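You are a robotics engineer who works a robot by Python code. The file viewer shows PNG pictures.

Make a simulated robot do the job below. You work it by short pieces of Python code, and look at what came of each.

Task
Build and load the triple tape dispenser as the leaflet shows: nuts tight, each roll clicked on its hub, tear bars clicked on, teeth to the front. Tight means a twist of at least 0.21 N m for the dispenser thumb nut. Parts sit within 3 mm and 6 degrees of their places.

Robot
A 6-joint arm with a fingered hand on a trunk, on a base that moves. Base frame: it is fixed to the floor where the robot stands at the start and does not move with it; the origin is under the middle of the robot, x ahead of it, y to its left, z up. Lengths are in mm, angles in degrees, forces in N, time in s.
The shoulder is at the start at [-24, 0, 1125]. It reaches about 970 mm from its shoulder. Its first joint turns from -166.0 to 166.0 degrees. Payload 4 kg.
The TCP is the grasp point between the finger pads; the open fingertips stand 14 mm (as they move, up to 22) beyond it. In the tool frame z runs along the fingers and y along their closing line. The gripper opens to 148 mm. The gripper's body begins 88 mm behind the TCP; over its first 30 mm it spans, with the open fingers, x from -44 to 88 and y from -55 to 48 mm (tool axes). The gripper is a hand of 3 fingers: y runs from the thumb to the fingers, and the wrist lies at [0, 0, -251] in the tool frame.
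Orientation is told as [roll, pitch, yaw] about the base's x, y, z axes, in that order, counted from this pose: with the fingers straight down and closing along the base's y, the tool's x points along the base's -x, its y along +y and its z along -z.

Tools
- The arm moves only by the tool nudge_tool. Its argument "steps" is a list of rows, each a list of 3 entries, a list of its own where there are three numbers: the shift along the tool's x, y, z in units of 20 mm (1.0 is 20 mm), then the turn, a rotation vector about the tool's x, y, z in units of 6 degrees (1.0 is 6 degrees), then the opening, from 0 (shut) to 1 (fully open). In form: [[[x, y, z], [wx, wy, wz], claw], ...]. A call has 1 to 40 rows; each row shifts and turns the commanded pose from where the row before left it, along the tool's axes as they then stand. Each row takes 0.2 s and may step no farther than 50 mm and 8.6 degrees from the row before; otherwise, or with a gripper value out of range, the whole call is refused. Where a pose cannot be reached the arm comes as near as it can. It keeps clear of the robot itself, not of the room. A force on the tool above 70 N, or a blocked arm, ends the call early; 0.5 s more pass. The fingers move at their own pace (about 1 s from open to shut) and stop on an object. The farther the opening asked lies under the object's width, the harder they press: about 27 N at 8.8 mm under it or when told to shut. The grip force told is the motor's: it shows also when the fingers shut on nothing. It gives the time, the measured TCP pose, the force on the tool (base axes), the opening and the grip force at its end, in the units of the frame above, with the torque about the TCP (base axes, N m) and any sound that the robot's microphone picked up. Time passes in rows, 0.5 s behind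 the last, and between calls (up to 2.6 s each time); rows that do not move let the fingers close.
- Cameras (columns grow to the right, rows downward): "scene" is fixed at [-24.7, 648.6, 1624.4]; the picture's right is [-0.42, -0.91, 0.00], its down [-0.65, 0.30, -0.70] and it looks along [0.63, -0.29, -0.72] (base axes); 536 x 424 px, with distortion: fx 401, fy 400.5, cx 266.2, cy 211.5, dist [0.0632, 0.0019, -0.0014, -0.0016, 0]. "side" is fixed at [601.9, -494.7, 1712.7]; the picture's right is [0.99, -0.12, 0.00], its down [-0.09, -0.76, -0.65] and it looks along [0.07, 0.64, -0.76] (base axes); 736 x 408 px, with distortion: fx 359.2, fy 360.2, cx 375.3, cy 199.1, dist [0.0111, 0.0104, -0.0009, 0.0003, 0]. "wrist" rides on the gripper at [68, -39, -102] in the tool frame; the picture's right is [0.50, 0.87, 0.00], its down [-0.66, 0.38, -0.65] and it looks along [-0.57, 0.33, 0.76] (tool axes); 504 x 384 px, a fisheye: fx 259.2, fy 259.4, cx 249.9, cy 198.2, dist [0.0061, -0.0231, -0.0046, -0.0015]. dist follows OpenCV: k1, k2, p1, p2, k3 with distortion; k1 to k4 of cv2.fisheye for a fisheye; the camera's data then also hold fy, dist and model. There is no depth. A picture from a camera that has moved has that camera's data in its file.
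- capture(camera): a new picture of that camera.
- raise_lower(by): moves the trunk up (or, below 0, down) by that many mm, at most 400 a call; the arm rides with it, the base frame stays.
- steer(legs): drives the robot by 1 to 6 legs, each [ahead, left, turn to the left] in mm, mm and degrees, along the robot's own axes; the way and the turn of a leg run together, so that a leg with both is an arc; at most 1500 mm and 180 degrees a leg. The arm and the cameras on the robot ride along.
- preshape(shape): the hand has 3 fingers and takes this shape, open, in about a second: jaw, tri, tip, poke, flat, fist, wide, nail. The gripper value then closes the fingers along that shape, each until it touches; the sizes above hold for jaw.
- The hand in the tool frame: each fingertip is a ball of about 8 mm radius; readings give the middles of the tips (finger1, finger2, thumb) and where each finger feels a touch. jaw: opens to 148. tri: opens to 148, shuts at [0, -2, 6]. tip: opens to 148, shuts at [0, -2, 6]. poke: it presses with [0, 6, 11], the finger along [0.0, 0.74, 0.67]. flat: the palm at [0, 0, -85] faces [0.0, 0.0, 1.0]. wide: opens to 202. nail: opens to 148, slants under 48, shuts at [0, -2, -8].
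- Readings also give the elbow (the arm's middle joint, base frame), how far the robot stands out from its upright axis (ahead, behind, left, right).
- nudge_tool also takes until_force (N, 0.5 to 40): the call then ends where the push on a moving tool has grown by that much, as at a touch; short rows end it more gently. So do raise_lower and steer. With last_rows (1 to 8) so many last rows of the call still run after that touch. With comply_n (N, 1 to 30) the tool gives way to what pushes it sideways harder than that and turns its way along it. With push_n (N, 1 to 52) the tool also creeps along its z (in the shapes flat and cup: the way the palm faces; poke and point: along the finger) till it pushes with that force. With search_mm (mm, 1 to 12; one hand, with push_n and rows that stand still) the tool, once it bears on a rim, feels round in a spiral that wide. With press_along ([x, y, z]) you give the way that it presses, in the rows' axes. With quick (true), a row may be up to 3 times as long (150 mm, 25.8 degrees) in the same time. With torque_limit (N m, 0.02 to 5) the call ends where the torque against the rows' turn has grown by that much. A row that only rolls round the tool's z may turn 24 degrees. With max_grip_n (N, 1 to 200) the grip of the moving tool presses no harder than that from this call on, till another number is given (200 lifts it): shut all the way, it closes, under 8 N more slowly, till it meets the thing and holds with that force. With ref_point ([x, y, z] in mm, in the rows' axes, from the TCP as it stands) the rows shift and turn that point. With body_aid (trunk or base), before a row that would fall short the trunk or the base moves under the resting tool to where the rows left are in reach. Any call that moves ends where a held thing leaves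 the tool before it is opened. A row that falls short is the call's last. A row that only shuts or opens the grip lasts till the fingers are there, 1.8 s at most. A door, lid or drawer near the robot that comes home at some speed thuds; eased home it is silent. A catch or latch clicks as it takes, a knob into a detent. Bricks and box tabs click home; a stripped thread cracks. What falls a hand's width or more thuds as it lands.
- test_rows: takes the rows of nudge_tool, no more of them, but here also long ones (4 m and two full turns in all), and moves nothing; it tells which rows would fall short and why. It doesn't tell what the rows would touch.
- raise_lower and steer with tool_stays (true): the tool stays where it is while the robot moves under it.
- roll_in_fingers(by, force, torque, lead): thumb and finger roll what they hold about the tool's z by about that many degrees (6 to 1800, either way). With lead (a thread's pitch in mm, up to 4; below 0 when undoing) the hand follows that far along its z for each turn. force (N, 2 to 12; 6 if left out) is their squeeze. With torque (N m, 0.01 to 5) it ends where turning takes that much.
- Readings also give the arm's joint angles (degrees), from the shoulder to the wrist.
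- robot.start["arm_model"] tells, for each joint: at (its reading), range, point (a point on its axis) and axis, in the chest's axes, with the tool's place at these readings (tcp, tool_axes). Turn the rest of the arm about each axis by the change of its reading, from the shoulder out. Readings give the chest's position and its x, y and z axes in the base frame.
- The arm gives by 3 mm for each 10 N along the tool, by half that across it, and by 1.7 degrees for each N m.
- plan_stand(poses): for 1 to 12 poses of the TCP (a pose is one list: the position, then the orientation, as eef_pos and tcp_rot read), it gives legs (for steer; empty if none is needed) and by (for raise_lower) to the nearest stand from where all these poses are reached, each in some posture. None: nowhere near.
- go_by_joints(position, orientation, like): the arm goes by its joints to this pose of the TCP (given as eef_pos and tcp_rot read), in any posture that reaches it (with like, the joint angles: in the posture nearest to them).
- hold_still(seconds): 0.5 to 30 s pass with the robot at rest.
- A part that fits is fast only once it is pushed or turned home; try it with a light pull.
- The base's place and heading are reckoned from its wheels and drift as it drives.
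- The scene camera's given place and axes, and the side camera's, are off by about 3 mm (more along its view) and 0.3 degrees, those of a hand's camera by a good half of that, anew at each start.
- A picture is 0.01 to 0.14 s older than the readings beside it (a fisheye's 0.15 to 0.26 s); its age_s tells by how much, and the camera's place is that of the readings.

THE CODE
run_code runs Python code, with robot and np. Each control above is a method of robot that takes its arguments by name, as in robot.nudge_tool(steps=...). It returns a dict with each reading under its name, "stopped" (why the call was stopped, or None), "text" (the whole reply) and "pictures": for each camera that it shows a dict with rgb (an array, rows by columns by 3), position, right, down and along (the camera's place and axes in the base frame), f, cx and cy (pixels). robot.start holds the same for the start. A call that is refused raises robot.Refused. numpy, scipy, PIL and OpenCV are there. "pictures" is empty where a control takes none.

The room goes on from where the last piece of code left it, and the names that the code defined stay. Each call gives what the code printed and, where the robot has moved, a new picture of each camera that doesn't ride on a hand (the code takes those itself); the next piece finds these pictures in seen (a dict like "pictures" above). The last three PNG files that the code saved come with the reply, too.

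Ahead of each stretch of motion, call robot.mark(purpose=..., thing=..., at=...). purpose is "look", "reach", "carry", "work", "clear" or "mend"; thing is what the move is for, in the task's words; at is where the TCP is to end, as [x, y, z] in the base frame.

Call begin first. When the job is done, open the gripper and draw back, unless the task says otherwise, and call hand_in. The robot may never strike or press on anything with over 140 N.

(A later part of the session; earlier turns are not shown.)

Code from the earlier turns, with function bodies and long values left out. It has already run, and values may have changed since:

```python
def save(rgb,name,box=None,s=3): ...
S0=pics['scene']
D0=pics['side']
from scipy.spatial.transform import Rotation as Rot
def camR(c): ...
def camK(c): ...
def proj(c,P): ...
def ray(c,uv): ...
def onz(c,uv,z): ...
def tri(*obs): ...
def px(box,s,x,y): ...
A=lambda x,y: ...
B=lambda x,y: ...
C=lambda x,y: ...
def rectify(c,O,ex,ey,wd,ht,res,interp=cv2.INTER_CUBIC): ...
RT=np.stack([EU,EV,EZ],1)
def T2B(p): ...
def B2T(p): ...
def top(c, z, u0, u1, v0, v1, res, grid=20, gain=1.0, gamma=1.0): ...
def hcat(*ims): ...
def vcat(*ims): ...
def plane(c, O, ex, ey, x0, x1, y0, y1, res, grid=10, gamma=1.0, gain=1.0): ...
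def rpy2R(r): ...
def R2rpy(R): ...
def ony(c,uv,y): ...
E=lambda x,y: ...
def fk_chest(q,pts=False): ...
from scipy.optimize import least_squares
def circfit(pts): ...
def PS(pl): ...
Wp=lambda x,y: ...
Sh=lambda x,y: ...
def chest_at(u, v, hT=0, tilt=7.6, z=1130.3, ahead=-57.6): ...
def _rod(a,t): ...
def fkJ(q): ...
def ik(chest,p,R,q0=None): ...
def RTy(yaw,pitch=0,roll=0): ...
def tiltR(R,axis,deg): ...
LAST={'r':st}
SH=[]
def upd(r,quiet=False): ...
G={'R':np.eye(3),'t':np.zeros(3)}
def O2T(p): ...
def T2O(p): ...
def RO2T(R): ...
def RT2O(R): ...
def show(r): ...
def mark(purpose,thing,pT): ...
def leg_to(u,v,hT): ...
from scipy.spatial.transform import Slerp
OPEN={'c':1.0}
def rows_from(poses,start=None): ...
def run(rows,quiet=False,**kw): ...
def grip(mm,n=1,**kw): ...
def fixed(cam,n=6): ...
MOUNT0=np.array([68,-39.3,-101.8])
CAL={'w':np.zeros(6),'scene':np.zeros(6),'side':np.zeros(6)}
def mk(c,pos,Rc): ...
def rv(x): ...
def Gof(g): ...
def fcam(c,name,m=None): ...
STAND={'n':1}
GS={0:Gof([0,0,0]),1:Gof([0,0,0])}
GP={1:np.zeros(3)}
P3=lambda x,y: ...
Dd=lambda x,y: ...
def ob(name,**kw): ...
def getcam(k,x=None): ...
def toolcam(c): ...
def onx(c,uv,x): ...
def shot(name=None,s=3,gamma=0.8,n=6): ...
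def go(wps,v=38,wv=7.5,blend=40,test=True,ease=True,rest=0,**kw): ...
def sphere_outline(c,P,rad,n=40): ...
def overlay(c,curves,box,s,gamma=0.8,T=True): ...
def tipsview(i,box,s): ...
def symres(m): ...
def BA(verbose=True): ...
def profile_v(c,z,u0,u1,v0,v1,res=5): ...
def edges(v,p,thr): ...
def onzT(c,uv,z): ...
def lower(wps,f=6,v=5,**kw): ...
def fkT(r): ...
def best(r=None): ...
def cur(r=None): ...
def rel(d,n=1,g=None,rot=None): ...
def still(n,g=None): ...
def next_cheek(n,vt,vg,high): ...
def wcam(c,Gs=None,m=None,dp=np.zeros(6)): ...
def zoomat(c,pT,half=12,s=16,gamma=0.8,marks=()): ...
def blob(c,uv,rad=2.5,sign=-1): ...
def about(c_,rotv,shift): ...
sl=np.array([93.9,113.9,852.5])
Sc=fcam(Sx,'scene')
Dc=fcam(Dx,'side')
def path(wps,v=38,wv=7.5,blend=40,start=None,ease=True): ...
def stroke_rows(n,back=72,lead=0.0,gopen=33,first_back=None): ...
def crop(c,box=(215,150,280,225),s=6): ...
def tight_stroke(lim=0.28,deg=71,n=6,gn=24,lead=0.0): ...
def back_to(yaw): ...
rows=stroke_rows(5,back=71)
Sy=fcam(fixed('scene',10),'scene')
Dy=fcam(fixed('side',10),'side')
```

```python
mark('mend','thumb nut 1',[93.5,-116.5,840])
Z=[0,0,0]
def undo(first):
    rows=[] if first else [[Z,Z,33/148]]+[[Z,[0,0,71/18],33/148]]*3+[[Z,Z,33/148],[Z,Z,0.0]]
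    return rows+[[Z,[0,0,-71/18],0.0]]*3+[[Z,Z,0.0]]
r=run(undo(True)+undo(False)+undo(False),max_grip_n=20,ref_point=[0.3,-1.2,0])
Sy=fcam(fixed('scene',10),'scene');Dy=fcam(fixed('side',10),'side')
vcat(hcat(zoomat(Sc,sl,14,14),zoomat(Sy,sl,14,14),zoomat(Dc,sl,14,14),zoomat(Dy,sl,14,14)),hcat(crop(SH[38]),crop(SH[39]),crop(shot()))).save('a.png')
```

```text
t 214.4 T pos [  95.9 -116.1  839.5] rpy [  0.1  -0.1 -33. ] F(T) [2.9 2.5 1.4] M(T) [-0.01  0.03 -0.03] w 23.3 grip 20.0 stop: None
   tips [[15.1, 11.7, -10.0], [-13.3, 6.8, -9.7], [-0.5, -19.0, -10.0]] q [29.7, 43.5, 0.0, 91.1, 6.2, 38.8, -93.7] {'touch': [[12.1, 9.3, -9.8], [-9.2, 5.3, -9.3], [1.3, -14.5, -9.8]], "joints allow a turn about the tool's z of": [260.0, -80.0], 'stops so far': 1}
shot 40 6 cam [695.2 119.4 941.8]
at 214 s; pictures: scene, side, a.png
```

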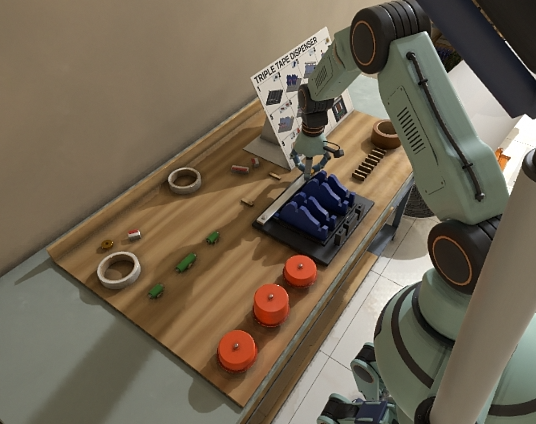

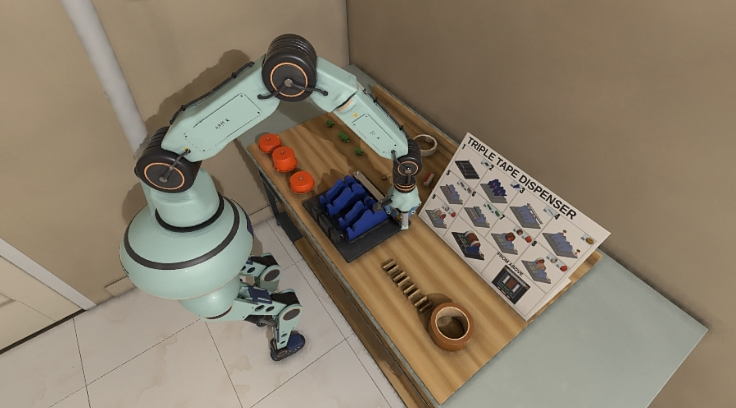

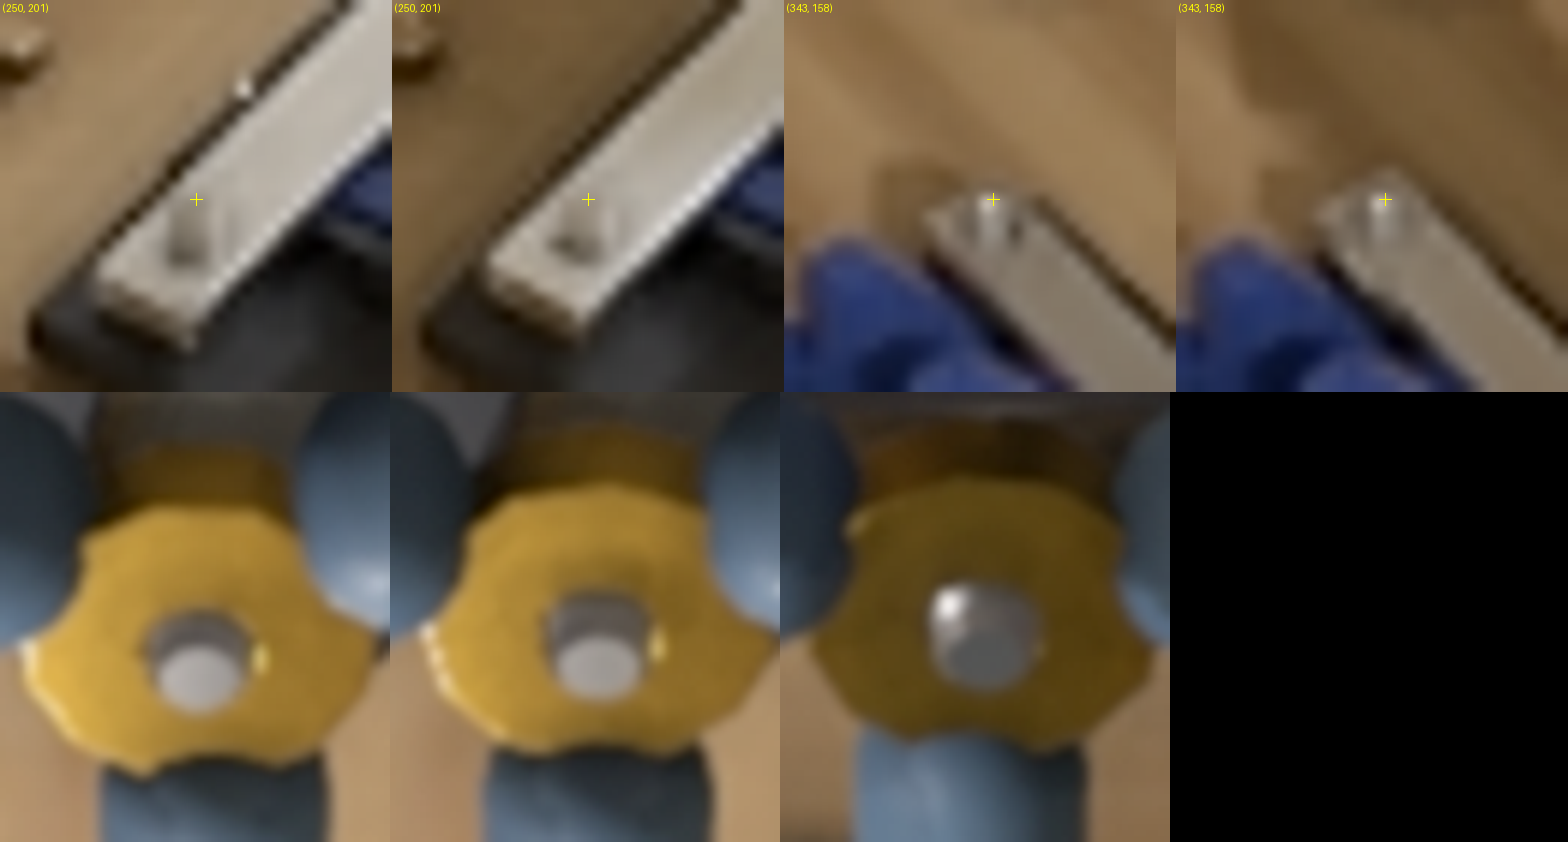

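```python
rows=undo(False);rows[1]=[rel([-1.5,0,0.3])[0][0],rows[1][1],rows[1][2]]
r=run(rows,max_grip_n=20,ref_point=[0.3,-1.2,0])
Sy=fcam(fixed('scene',10),'scene');Dy=fcam(fixed('side',10),'side')
hcat(zoomat(Sc,sl,14,14),zoomat(Sy,sl,14,14),zoomat(Dc,sl,14,14),zoomat(Dy,sl,14,14)).save('a.png')
def chestT(r=None):
    r=r or LAST['r'];return O2T(r['chest position']),RO2T(np.array(r['chest axes']).T)
print(chestT())
def test_to(p,R,n=12):
    p0,R0_=cur();sl_=Slerp([0,1],Rot.from_matrix([R0_,R]))
    ps=[(p0+(np.array(p)-p0)*t,sl_([t]).as_matrix()[0],OPEN['c']) for t in np.linspace(0,1,n+1)[1:]]
    print(robot.test_rows(steps=rows_from(ps))['text'].split('\n')[0])
test_to([383.4,400.5,809],RTy(-90))
test_to([345,338,815],RTy(-90))
test_to([385,110,825],RTy(-90))
```

```text
t 217.7 T pos [  94.3 -116.3  840.6] rpy [  0.   -0.1 -33.3] F(T) [ 4.9  0.5 -0.4] M(T) [ 0.03  0.01 -0.03] w 21.9 grip 20.0 stop: None
   tips [[15.2, 12.2, -8.3], [-14.9, 5.9, -9.6], [0.2, -17.6, -8.6]] q [29.8, 43.3, 0.0, 91.6, 6.3, 38.5, -93.8] {'touch': [[11.3, 8.9, -8.5], [-11.3, 5.5, -8.8], [0.5, -13.5, -9.1]], "joints allow a turn about the tool's z of": [260.0, -80.0], 'stops so far': 1}
(array([-406.04,  181.96, 1129.8 ]), array([[ 0.99,  0.04,  0.13],
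       [-0.04,  1.  , -0.01],
       [-0.13,  0.  ,  0.99]]))
would fall short: row 11, 12 (row 11: the arm is stretched; short by 51.0 mm and 5.0 degrees; no clear posture reaches the last pose from here; it does with the base 200.0 mm ahead and 0.0 to the left; with body_aid the robot looks for a place from which the rows are in reach)
would fall short: row 12 (row 12: the arm is stretched; short by 25.0 mm and 3.0 degrees; no clear posture reaches the last pose from here; it does with the base 100.0 mm ahead and 0.0 to the left; it does with the tool turned by [29.0, -8.0, 0.0] degrees about the base axes; with body_aid the robot looks for a place from which the rows are in reach)
would fall short: row 11, 12 (row 11: the arm is stretched; short by 28.0 mm and 4.0 degrees; no clear posture reaches the last pose from here; it does with the base 100.0 mm ahead and 0.0 to the left; it does with the tool turned by [15.0, -26.0, 0.0] degrees about the base axes; with body_aid the robot looks for a place from which the rows are in reach)
at 218 s; pictures: scene, side, a.png
```

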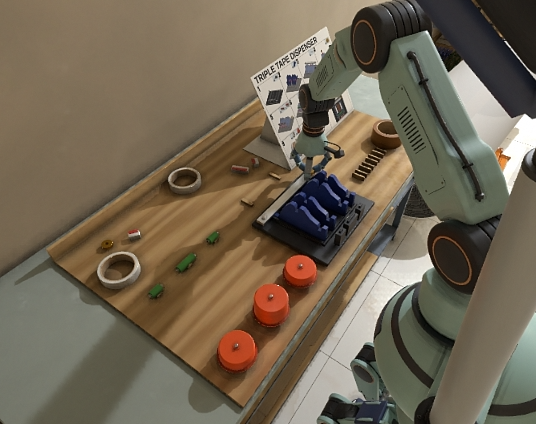

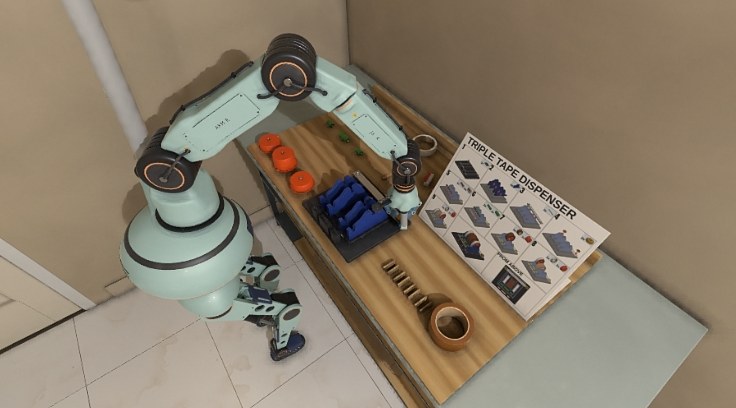

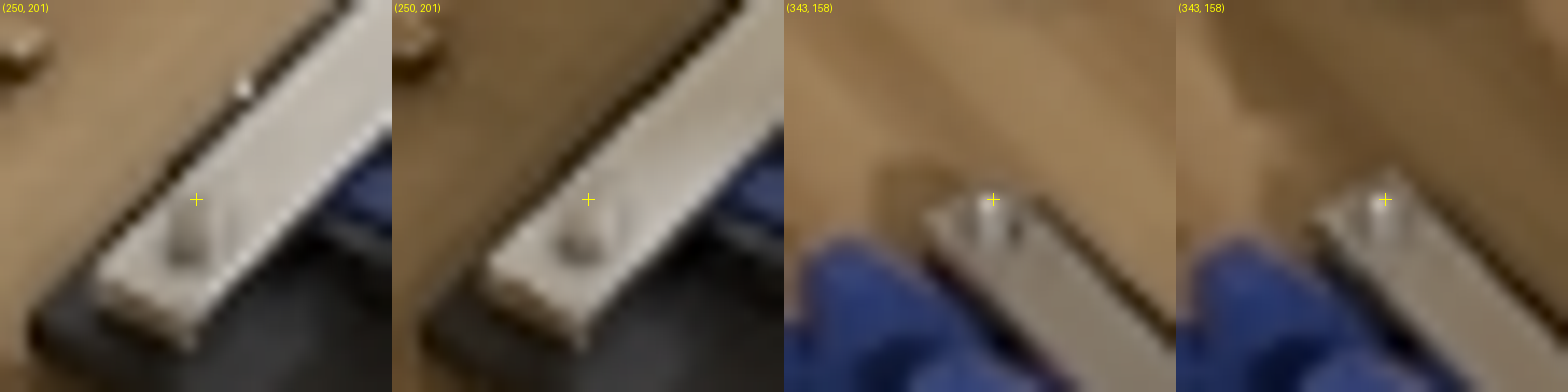

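```python
for u in (335,345,355,365):
    print(u,end=' ');test_to([u,180,809],RTy(-90))
cur_base=LAST['r']['robot x, y, heading']
def PS(pl):
    r=robot.plan_stand(poses=[[*map(float,T2O(p)),*map(float,R2rpy(RT2O(R)))] for p,R in pl]);s=''
    if r.get('legs') is not None:
        x,y,h=LAST['r']['robot x, y, heading']
        for a,l,t in r['legs']:
            hh=np.radians(h+t/2);x+=a*np.cos(hh)-l*np.sin(hh);y+=a*np.sin(hh)+l*np.cos(hh);h+=t
        s=(O2T([x,y,0]).round(),round(h-29.7))
    print(r['legs'],r['by'],s)
for u in (330,345,360,383): PS([([u,400,809],RTy(-90))])
for t in (5,8,11,15): PS([([383,400,809],tiltR(RTy(-90),[0,1,0],-t))])
```

```text
335 every row is in reach
345 every row is in reach
355 would fall short: row 12 (row 12: the arm is stretched; short by 14.0 mm and 2.0 degrees; no clear posture reaches the last pose from here; it does with the base 100.0 mm ahead and 0.0 to the left; it does with the tool turned by [8.0, -13.0, 0.0] degrees about the base axes; with body_aid the robot looks for a place from which the rows are in reach)
365 would fall short: row 12 (row 12: the arm is stretched; short by 28.0 mm and 4.0 degrees; no clear posture reaches the last pose from here; it does with the base 100.0 mm ahead and 0.0 to the left; it does with the tool turned by [29.0, -8.0, 0.0] degrees about the base axes; with body_aid the robot looks for a place from which the rows are in reach)
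None None 
None None 
None None 
None None 
None None 
None None 
None None 
None None
at 218 s; pictures: scene, side
```

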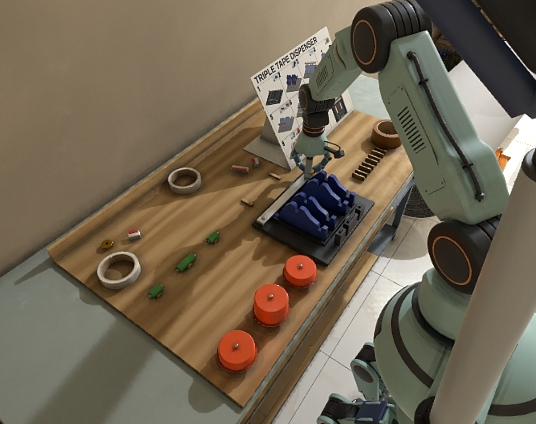

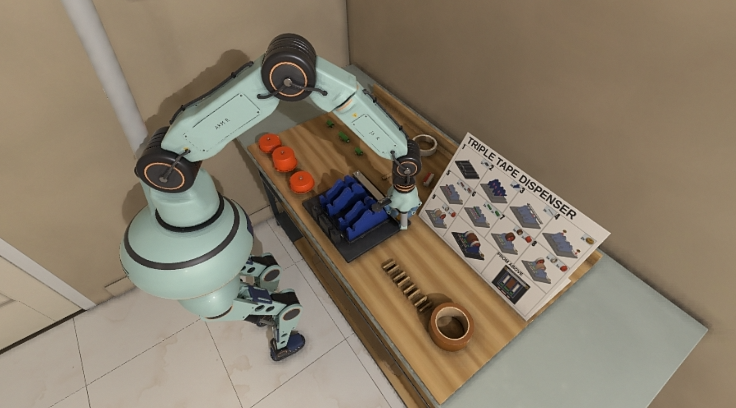

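```python
save(Dy['rgb'],'a.png',(110,170,380,400),5)
F5=lambda x,y:px((110,170),5,x,y)
save(SH[4]['rgb'],'b.png',(330,0,504,110),8)
print(onzT(Dy,np.array([305,338.]),30))
```

```text
[-276.04   61.12   30.  ]
at 218 s; pictures: a.png, b.png
```

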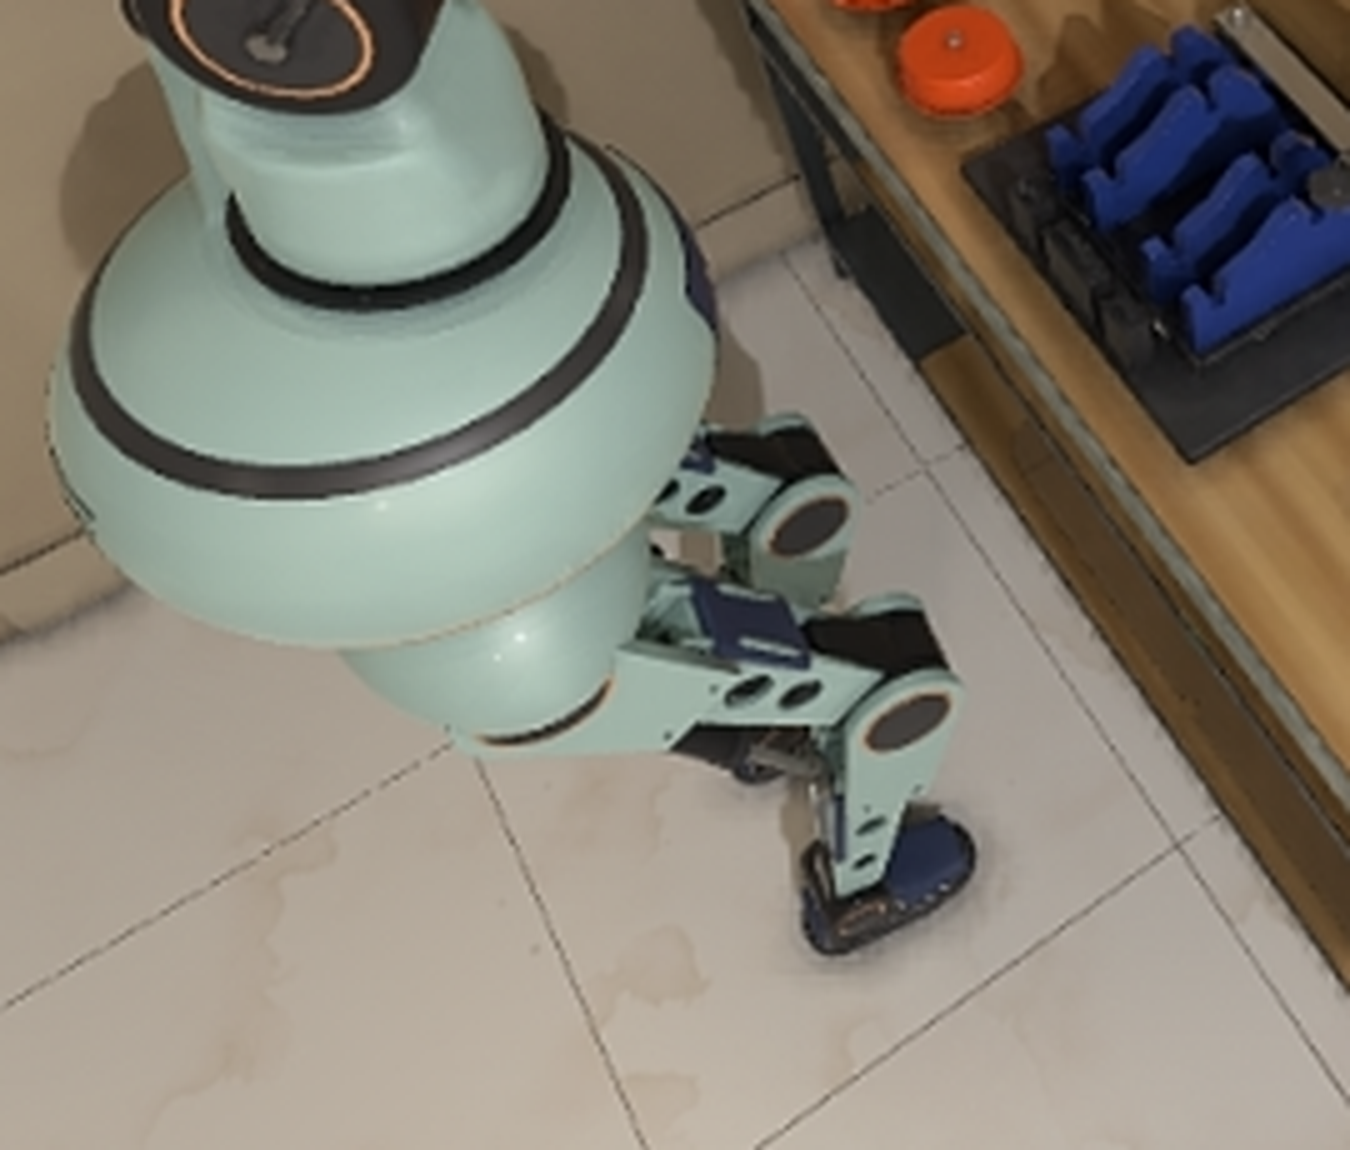

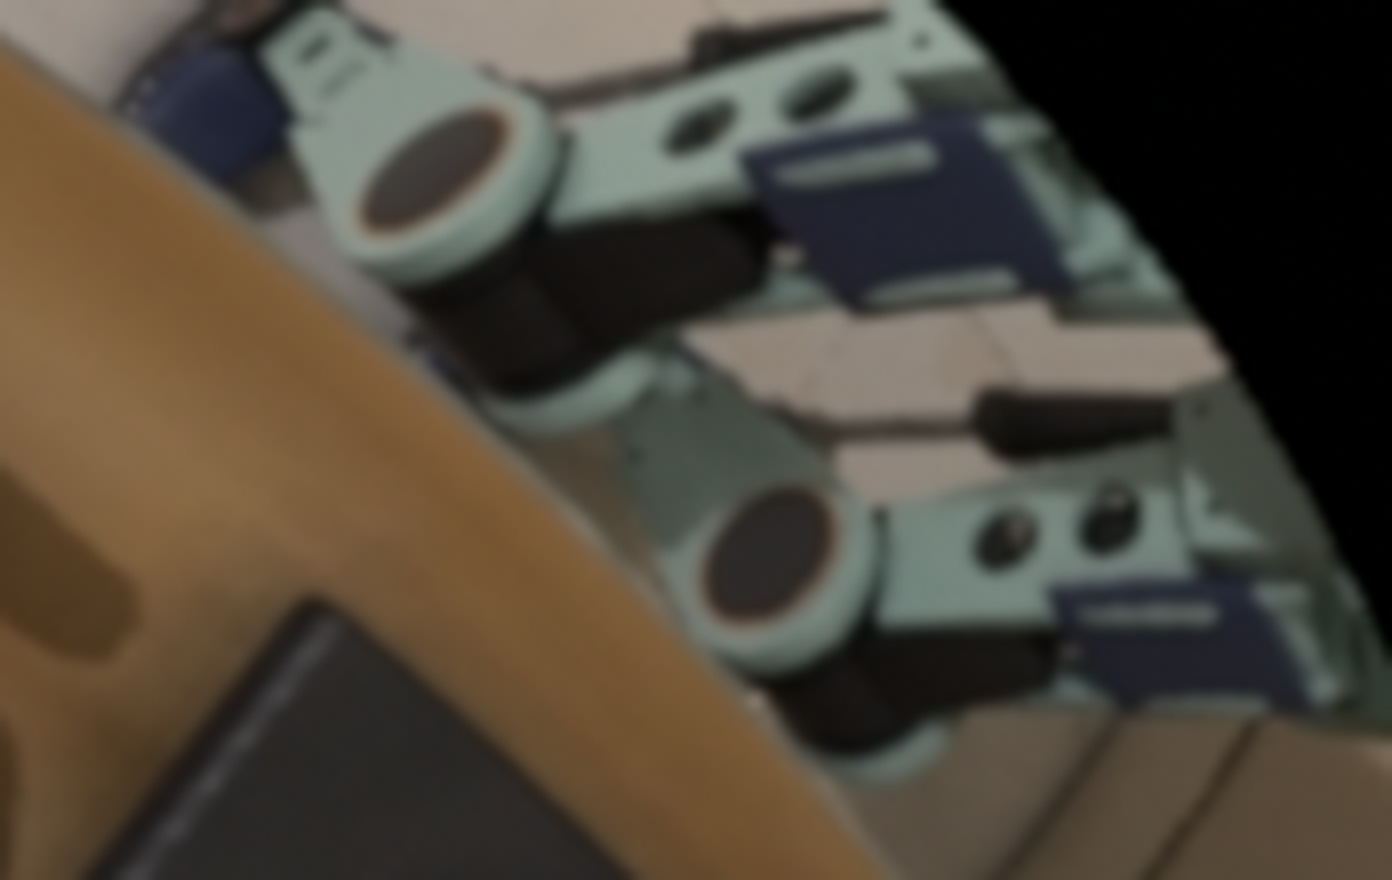

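```python
mark('clear','thumb nut 1',[94,-116,890])
p,R=cur()
run(still(1,g=44),quiet=True) if False else None
r=run(still(1,g=36),quiet=True)
mark('reach','thumb nut 2',[383.4,400.5,810])
r=go([(p+[8,0,45],R),([130,-60,905],RTy(-45)),([270,150,905],RTy(-78),44)],blend=22)
def steer_to(u,v,hT=None,**kw):
    x,y,h=LAST['r']['robot x, y, heading'];hT0=h-29.7+np.degrees(np.arctan2(G['R'][1,0],G['R'][0,0]))
    lg=leg_to(u,v,hT0 if hT is None else hT);print('leg',np.round(lg,1))
    r=robot.steer(legs=[lg],**kw);n=max(GP)+1;GP[n]=GP[STAND['n']].copy();GS[n]=Gof(GP[n]);STAND['n']=n
    upd(r);print('base T',O2T([*r['robot x, y, heading'][:2],0]),r['robot x, y, heading']);return r
b=O2T([*LAST['r']['robot x, y, heading'][:2],0]);print(b)
r=steer_to(b[0]-1,b[1]+160)
c=shot('a.png')
```

```text
t 222.4 T pos [269.3 150.6 904.5] rpy [  0.   -0.2 -77.9] F(T) [ 0.3  0.7 -0.3] M(T) [-0.01 -0.02 -0.01] w 45.9 grip 0.0 stop: None
   tips [[24.6, 15.3, -7.4], [-26.0, 15.1, -7.9], [-0.1, -30.4, -7.8]] q [0.1, 48.7, 0.0, 65.0, -0.3, 58.7, -14.5] {"joints allow a turn about the tool's z of": [180.0, -150.0], 'stops so far': 1}
[-356.83  182.92    0.  ]
leg [ -7.1 159.8   0. ]
t 224.5 T pos [268.3 309.5 904.7] rpy [  0.1  -0.1 -77.8] F(T) [0.  0.1 0.1] M(T) [0.02 0.03 0.  ] w 45.9 grip 0.0 stop: None
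   tips [[24.6, 15.3, -7.4], [-26.0, 15.1, -7.9], [-0.1, -30.4, -7.8]] q [0.2, 48.5, 0.0, 65.3, -0.2, 58.5, -14.6] {'stops so far': 1}
base T [-352.8   340.88    0.  ] [147.1, 326.2, 27.9]
shot 41 6 cam [ 624.4  635.4 1006.2]
at 224 s; pictures: scene, side, a.png
```

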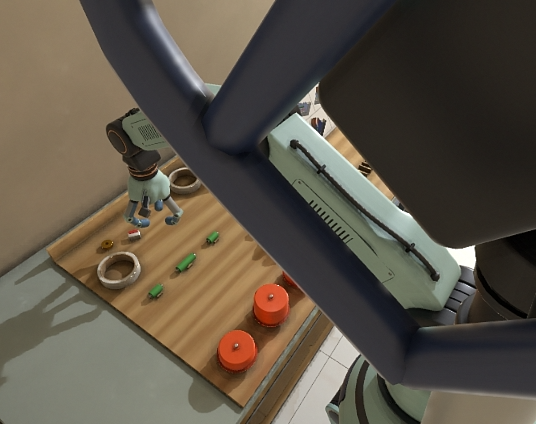

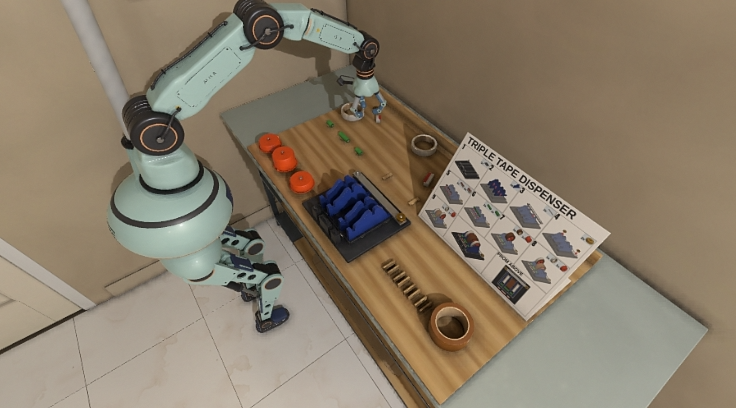

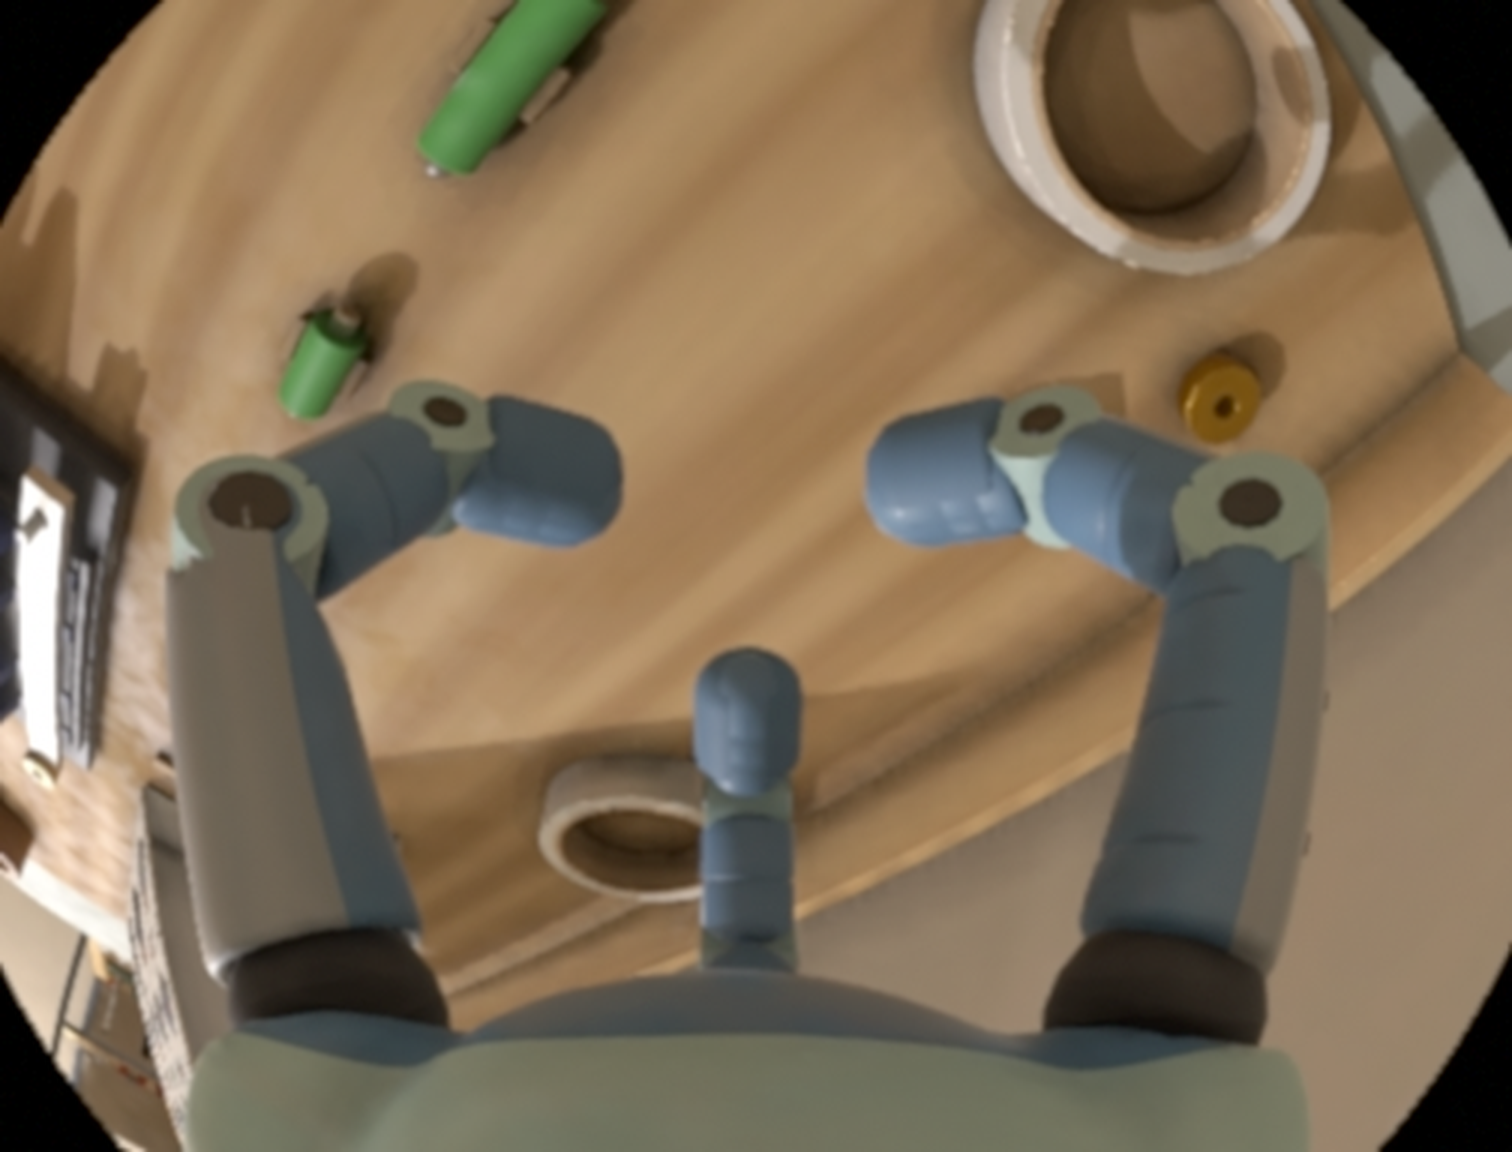

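```python
def localize(obs,prior=(6,6,0.8)):
    # obs: (shot index, point in T, pixel)
    n=STAND['n'];g0=GP[n].copy()
    def f(g):
        Gs=Gof(g);return np.r_[np.concatenate([proj(wcam(SH[i],Gs),T2B(P))-uv for i,P,uv in obs])/0.6,(g-g0)/np.array(prior)]
    s=least_squares(f,g0,loss='soft_l1');GP[n]=s.x;GS[n]=Gof(s.x);G.update(GS[n]);print('G',s.x,'change',s.x-g0,'res',(s.fun[:-3]*0.6).round(1))
localize([(41,[383.4,400.5,818],P3(1224,406)),(41,[93.9,113.9,852.5],P3(22,532)),(41,[93.5,-115.8,852.5],P3(37,772))])
c41=wcam(SH[41]);S0c=fcam(S0,'scene');D0c=fcam(D0,'side')
hcat(top(c41,832,220,470,290,520,3.2,10),top(S0c,832,220,470,290,520,3.2,10)).save('a.png')
print(cur()[0],chestT()[0])
```

```text
G [-3.71 -1.73 -0.11] change [2.56 1.32 0.27] res [ 0.1 -0.   0.1  0.  -0.6  0.6]
[269.74 310.66 904.69] [-406.75  338.49 1130.4 ]
at 224 s; pictures: a.png
```

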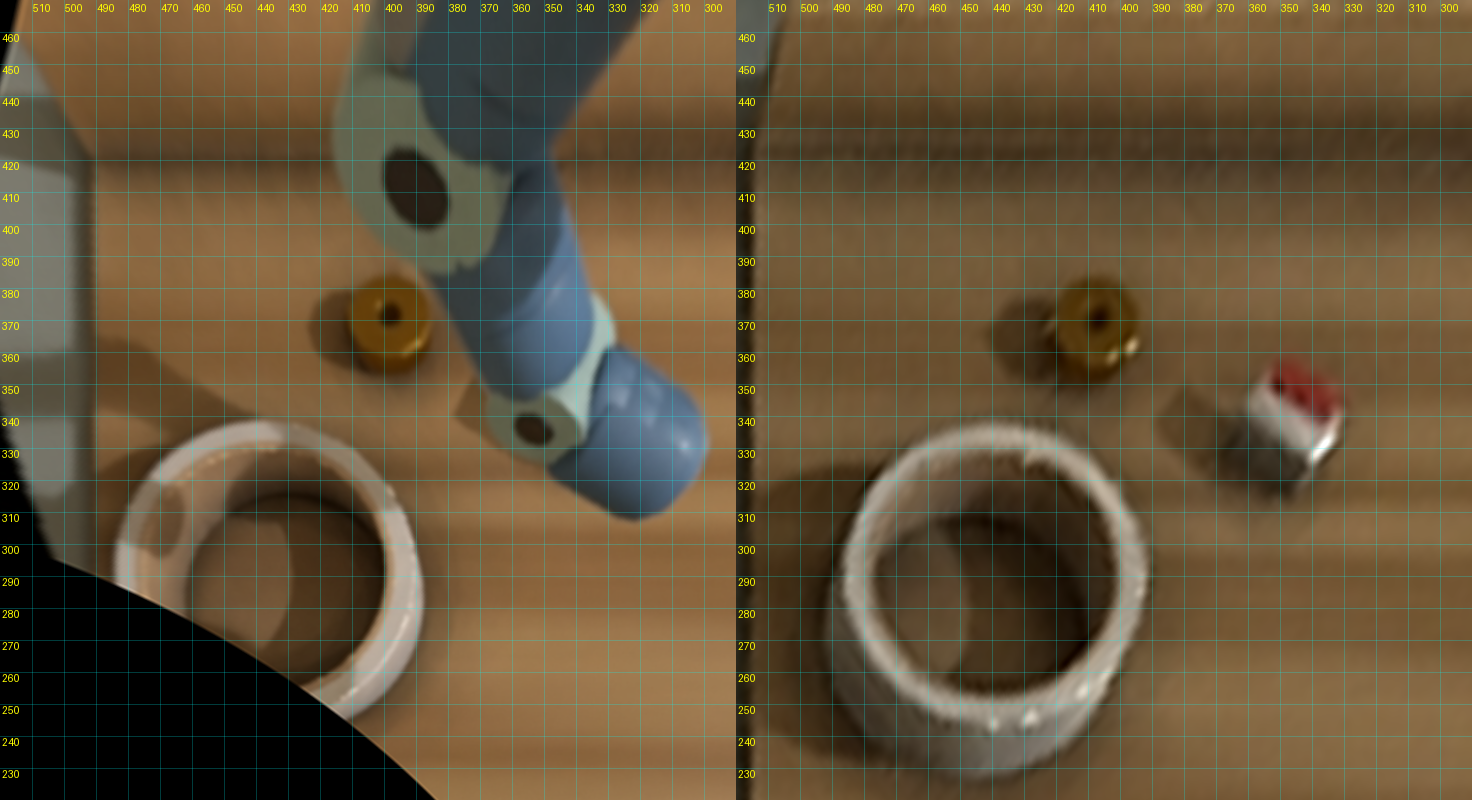

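```python
def Rout(yaw,t,az): return tiltR(RTy(yaw),[-np.sin(np.radians(az)),np.cos(np.radians(az)),0],-t)
for t in (9,10,11,12):
    print(t,ik(chestT(),[386,400.7,810],Rout(-77,t,4.5)),end=' ');test_to([386,400.7,810],Rout(-77,t,4.5))
Rn=Rout(-77,11,4.5)
r=go([([345,375,885],Rout(-77,8,4.5)),([386,400.7,842],Rn)],v=28,blend=25,rest=3)
c=shot('a.png')
top(wcam(c),818,350,415,370,435,10,5).save('b.png')
```

```text
9 (array([-6.79, 82.07, 12.21, -1.01, 68.36, -8.11]), np.float64(3.8375831734485213)) would fall short: row 12 (row 12: the arm is stretched; short by 11.0 mm and 0.0 degrees; no clear posture reaches the last pose from here; it does with the base 100.0 mm ahead and 0.0 to the left; it does with the tool turned by [10.0, -11.0, 0.0] degrees about the base axes; with body_aid the robot looks for a place from which the rows are in reach)
10 (array([-6.79, 82.17, 12.09, -1.02, 67.97, -8.11]), np.float64(0.9726584586204777)) every row is in reach
11 (array([-6.79, 77.48, 22.  , -1.07, 61.96, -8.  ]), np.float64(0.015228518488061038)) every row is in reach
12 (array([-6.79, 74.72, 27.97, -1.12, 57.75, -7.93]), np.float64(0.044813903765695245)) every row is in reach
t 226.7 T pos [384.7 403.5 840.6] rpy [ 10.7  -1.7 -77.3] F(T) [ 0.4  0.3 -1.3] M(T) [-0.01 -0.   -0.01] w 45.9 grip 0.0 stop: None
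   tips [[24.6, 15.3, -7.4], [-26.0, 15.1, -7.9], [-0.1, -30.4, -7.8]] q [-7.0, 73.4, 0.0, 25.2, -1.3, 63.2, -7.6] {'mean force': [0.22, 0.16, -0.27], "joints allow a turn about the tool's z of": [180.0, -160.0], 'stops so far': 1}
shot 42 6 cam [665.1 759.9 931.9]
at 227 s; pictures: scene, side, a.png, b.png
```

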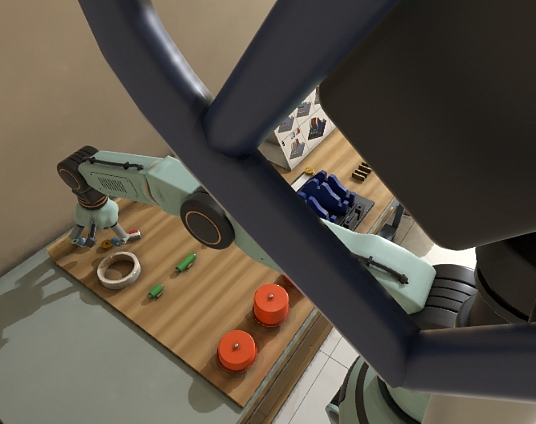

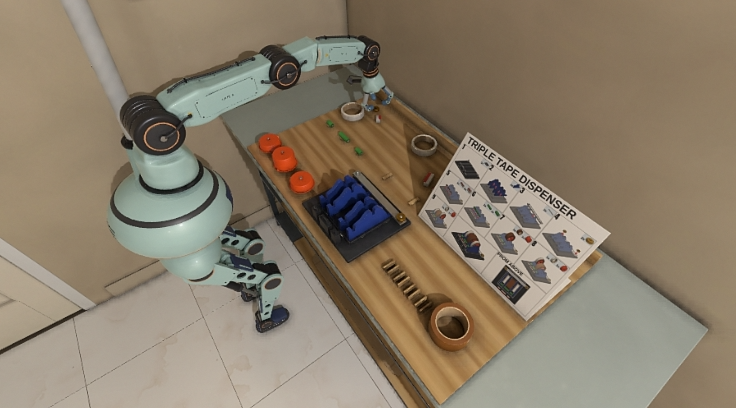

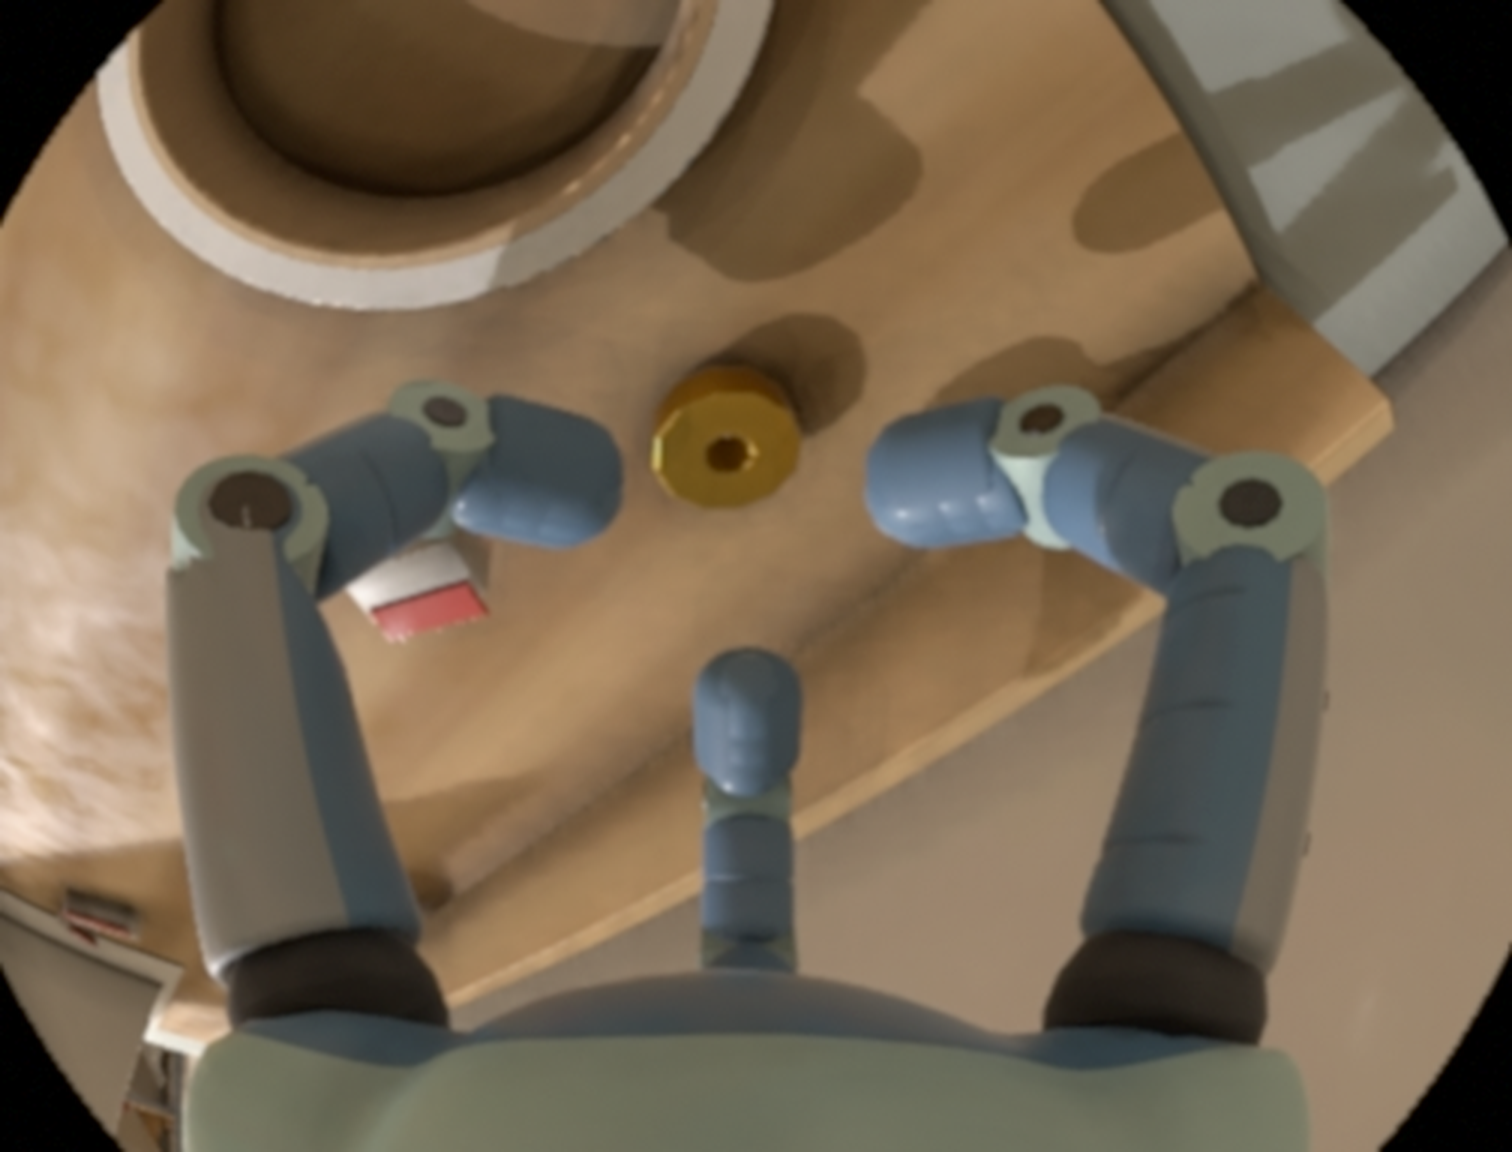

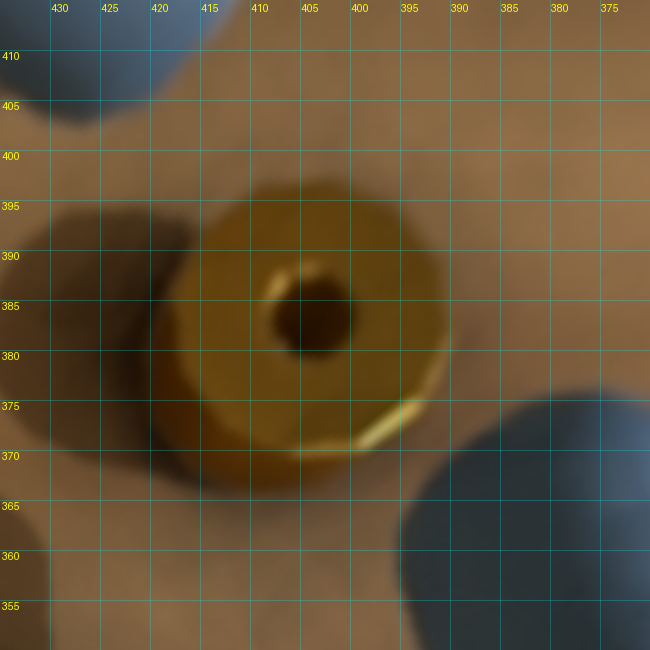

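```python
def tcp_of(c):
    cw=wcam(c);Rt=RT.T@GS[c['stand']]['R']@c['Rt'];return B2T(cw['position'])-Rt@(MOUNT0+CAL['w'][:3]),Rt
pt,Rt_=tcp_of(SH[42]);nut=onzT(wcam(SH[42]),P3(726,454),818.5);print(pt,nut)
d=nut+[2.0,0.3,0]-pt;d[2]=815-pt[2];print(d)
r=run(rel(d,3)+still(8),push_n=7)
c=shot('a.png')
```

```text
[384.71 402.98 840.74] [382.59 403.84 818.5 ]
[ -0.12   1.16 -25.74]
t 229.4 T pos [387.  404.  814.6] rpy [ 10.4  -1.7 -77.3] F(T) [0.3 0.7 7.4] M(T) [ 0.01  0.22 -0.02] w 42.7 grip 0.0 stop: None
   tips [[24.6, 15.3, -7.4], [-26.0, 15.1, -7.9], [-0.1, -30.4, -7.8]] q [-7.0, 79.7, 0.0, 16.5, -1.3, 65.8, -7.6] {'mean force': [-0.84, -0.84, 8.54], 'touch': [None, None, [3.1, -31.6, -1.1]], "joints allow a turn about the tool's z of": [180.0, -160.0], 'stops so far': 1}
shot 43 6 cam [665.2 761.1 905.5]
at 229 s; pictures: scene, side, a.png
```

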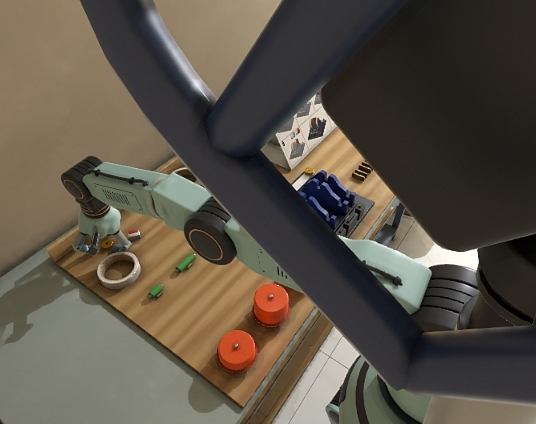

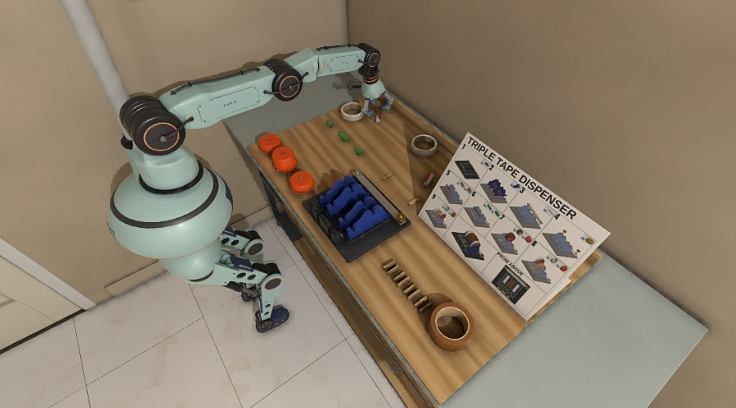

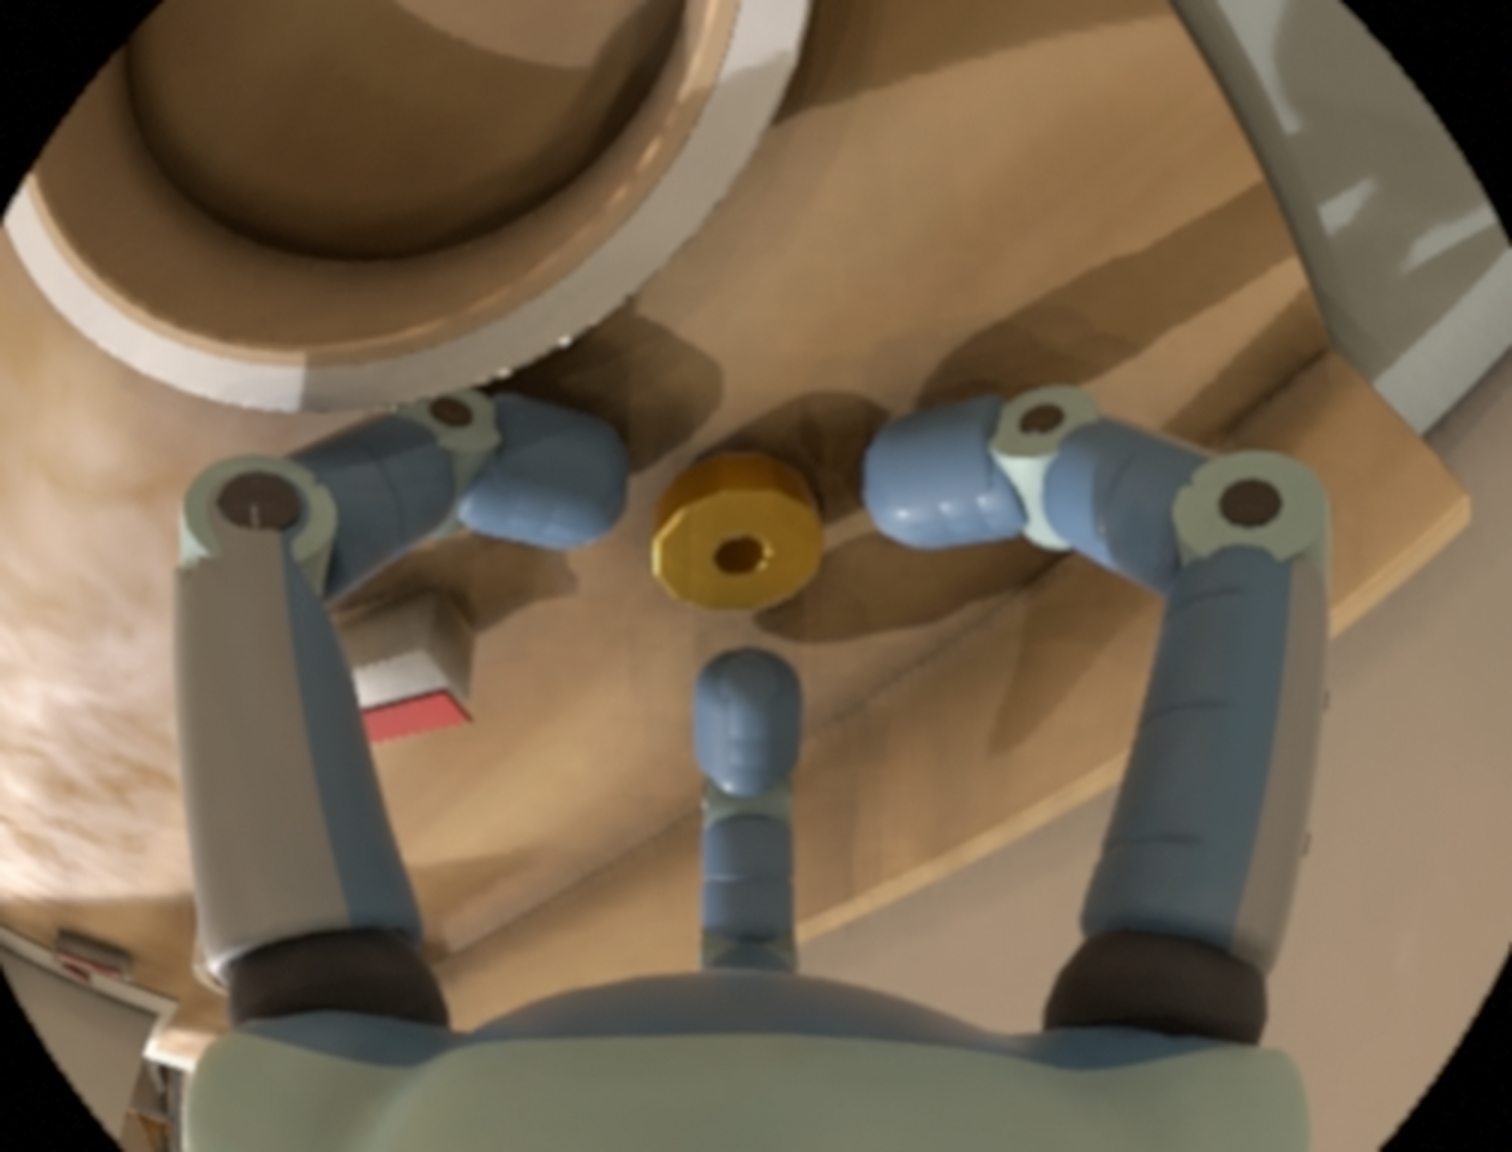

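```python
pt,Rt_=tcp_of(SH[43]);nut=onzT(wcam(SH[43]),P3(738,555),819);print(pt,nut,Rt_.T@(nut-pt))
d=nut+[2.3,0.3,0]-pt;d[2]=0;print(d)
r=run(rel(d,1,g=34)+still(6,g=34),push_n=4,max_grip_n=7)
r=run(still(6,g=0),push_n=3,max_grip_n=7)
c=shot('a.png')
```

```text
[386.54 403.64 814.55] [383.36 403.71 819.  ] [ 0.64 -2.24 -4.95]
[-0.88  0.37  0.  ]
t 231.2 T pos [386.5 404.9 812.4] rpy [ 10.5  -1.7 -77.2] F(T) [ 3.9 -0.4  4.7] M(T) [ 0.02  0.1  -0.03] w 33.6 grip 0.0 stop: None
   tips [[21.7, 12.6, -7.7], [-21.8, 12.0, -7.5], [0.0, -22.7, -8.4]] q [-7.1, 78.4, 0.0, 19.6, -1.3, 63.8, -7.5] {'mean force': [0.46, 0.61, 3.04], 'touch': [None, None, [4.4, -26.4, -2.3]], "joints allow a turn about the tool's z of": [180.0, -160.0], 'stops so far': 1}
t 233.2 T pos [385.7 405.  812. ] rpy [ 10.4  -1.7 -77.2] F(T) [-0.2 -0.6  3.9] M(T) [ 0.02  0.09 -0.02] w 24.9 grip 6.8 stop: None
   tips [[16.0, 9.4, -8.7], [-16.3, 8.8, -9.3], [-0.1, -21.2, -9.1]] q [-7.1, 78.0, 0.0, 20.5, -1.3, 63.3, -7.5] {'mean force': [0.08, -0.08, 2.29], 'touch': [[11.6, 5.4, -8.6], [-12.2, 5.7, -8.1], [0.8, -18.0, -3.4]], "joints allow a turn about the tool's z of": [180.0, -160.0], 'stops so far': 1}
shot 44 6 cam [664.1 762.3 902.5]
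at 233 s; pictures: scene, side, a.png
```

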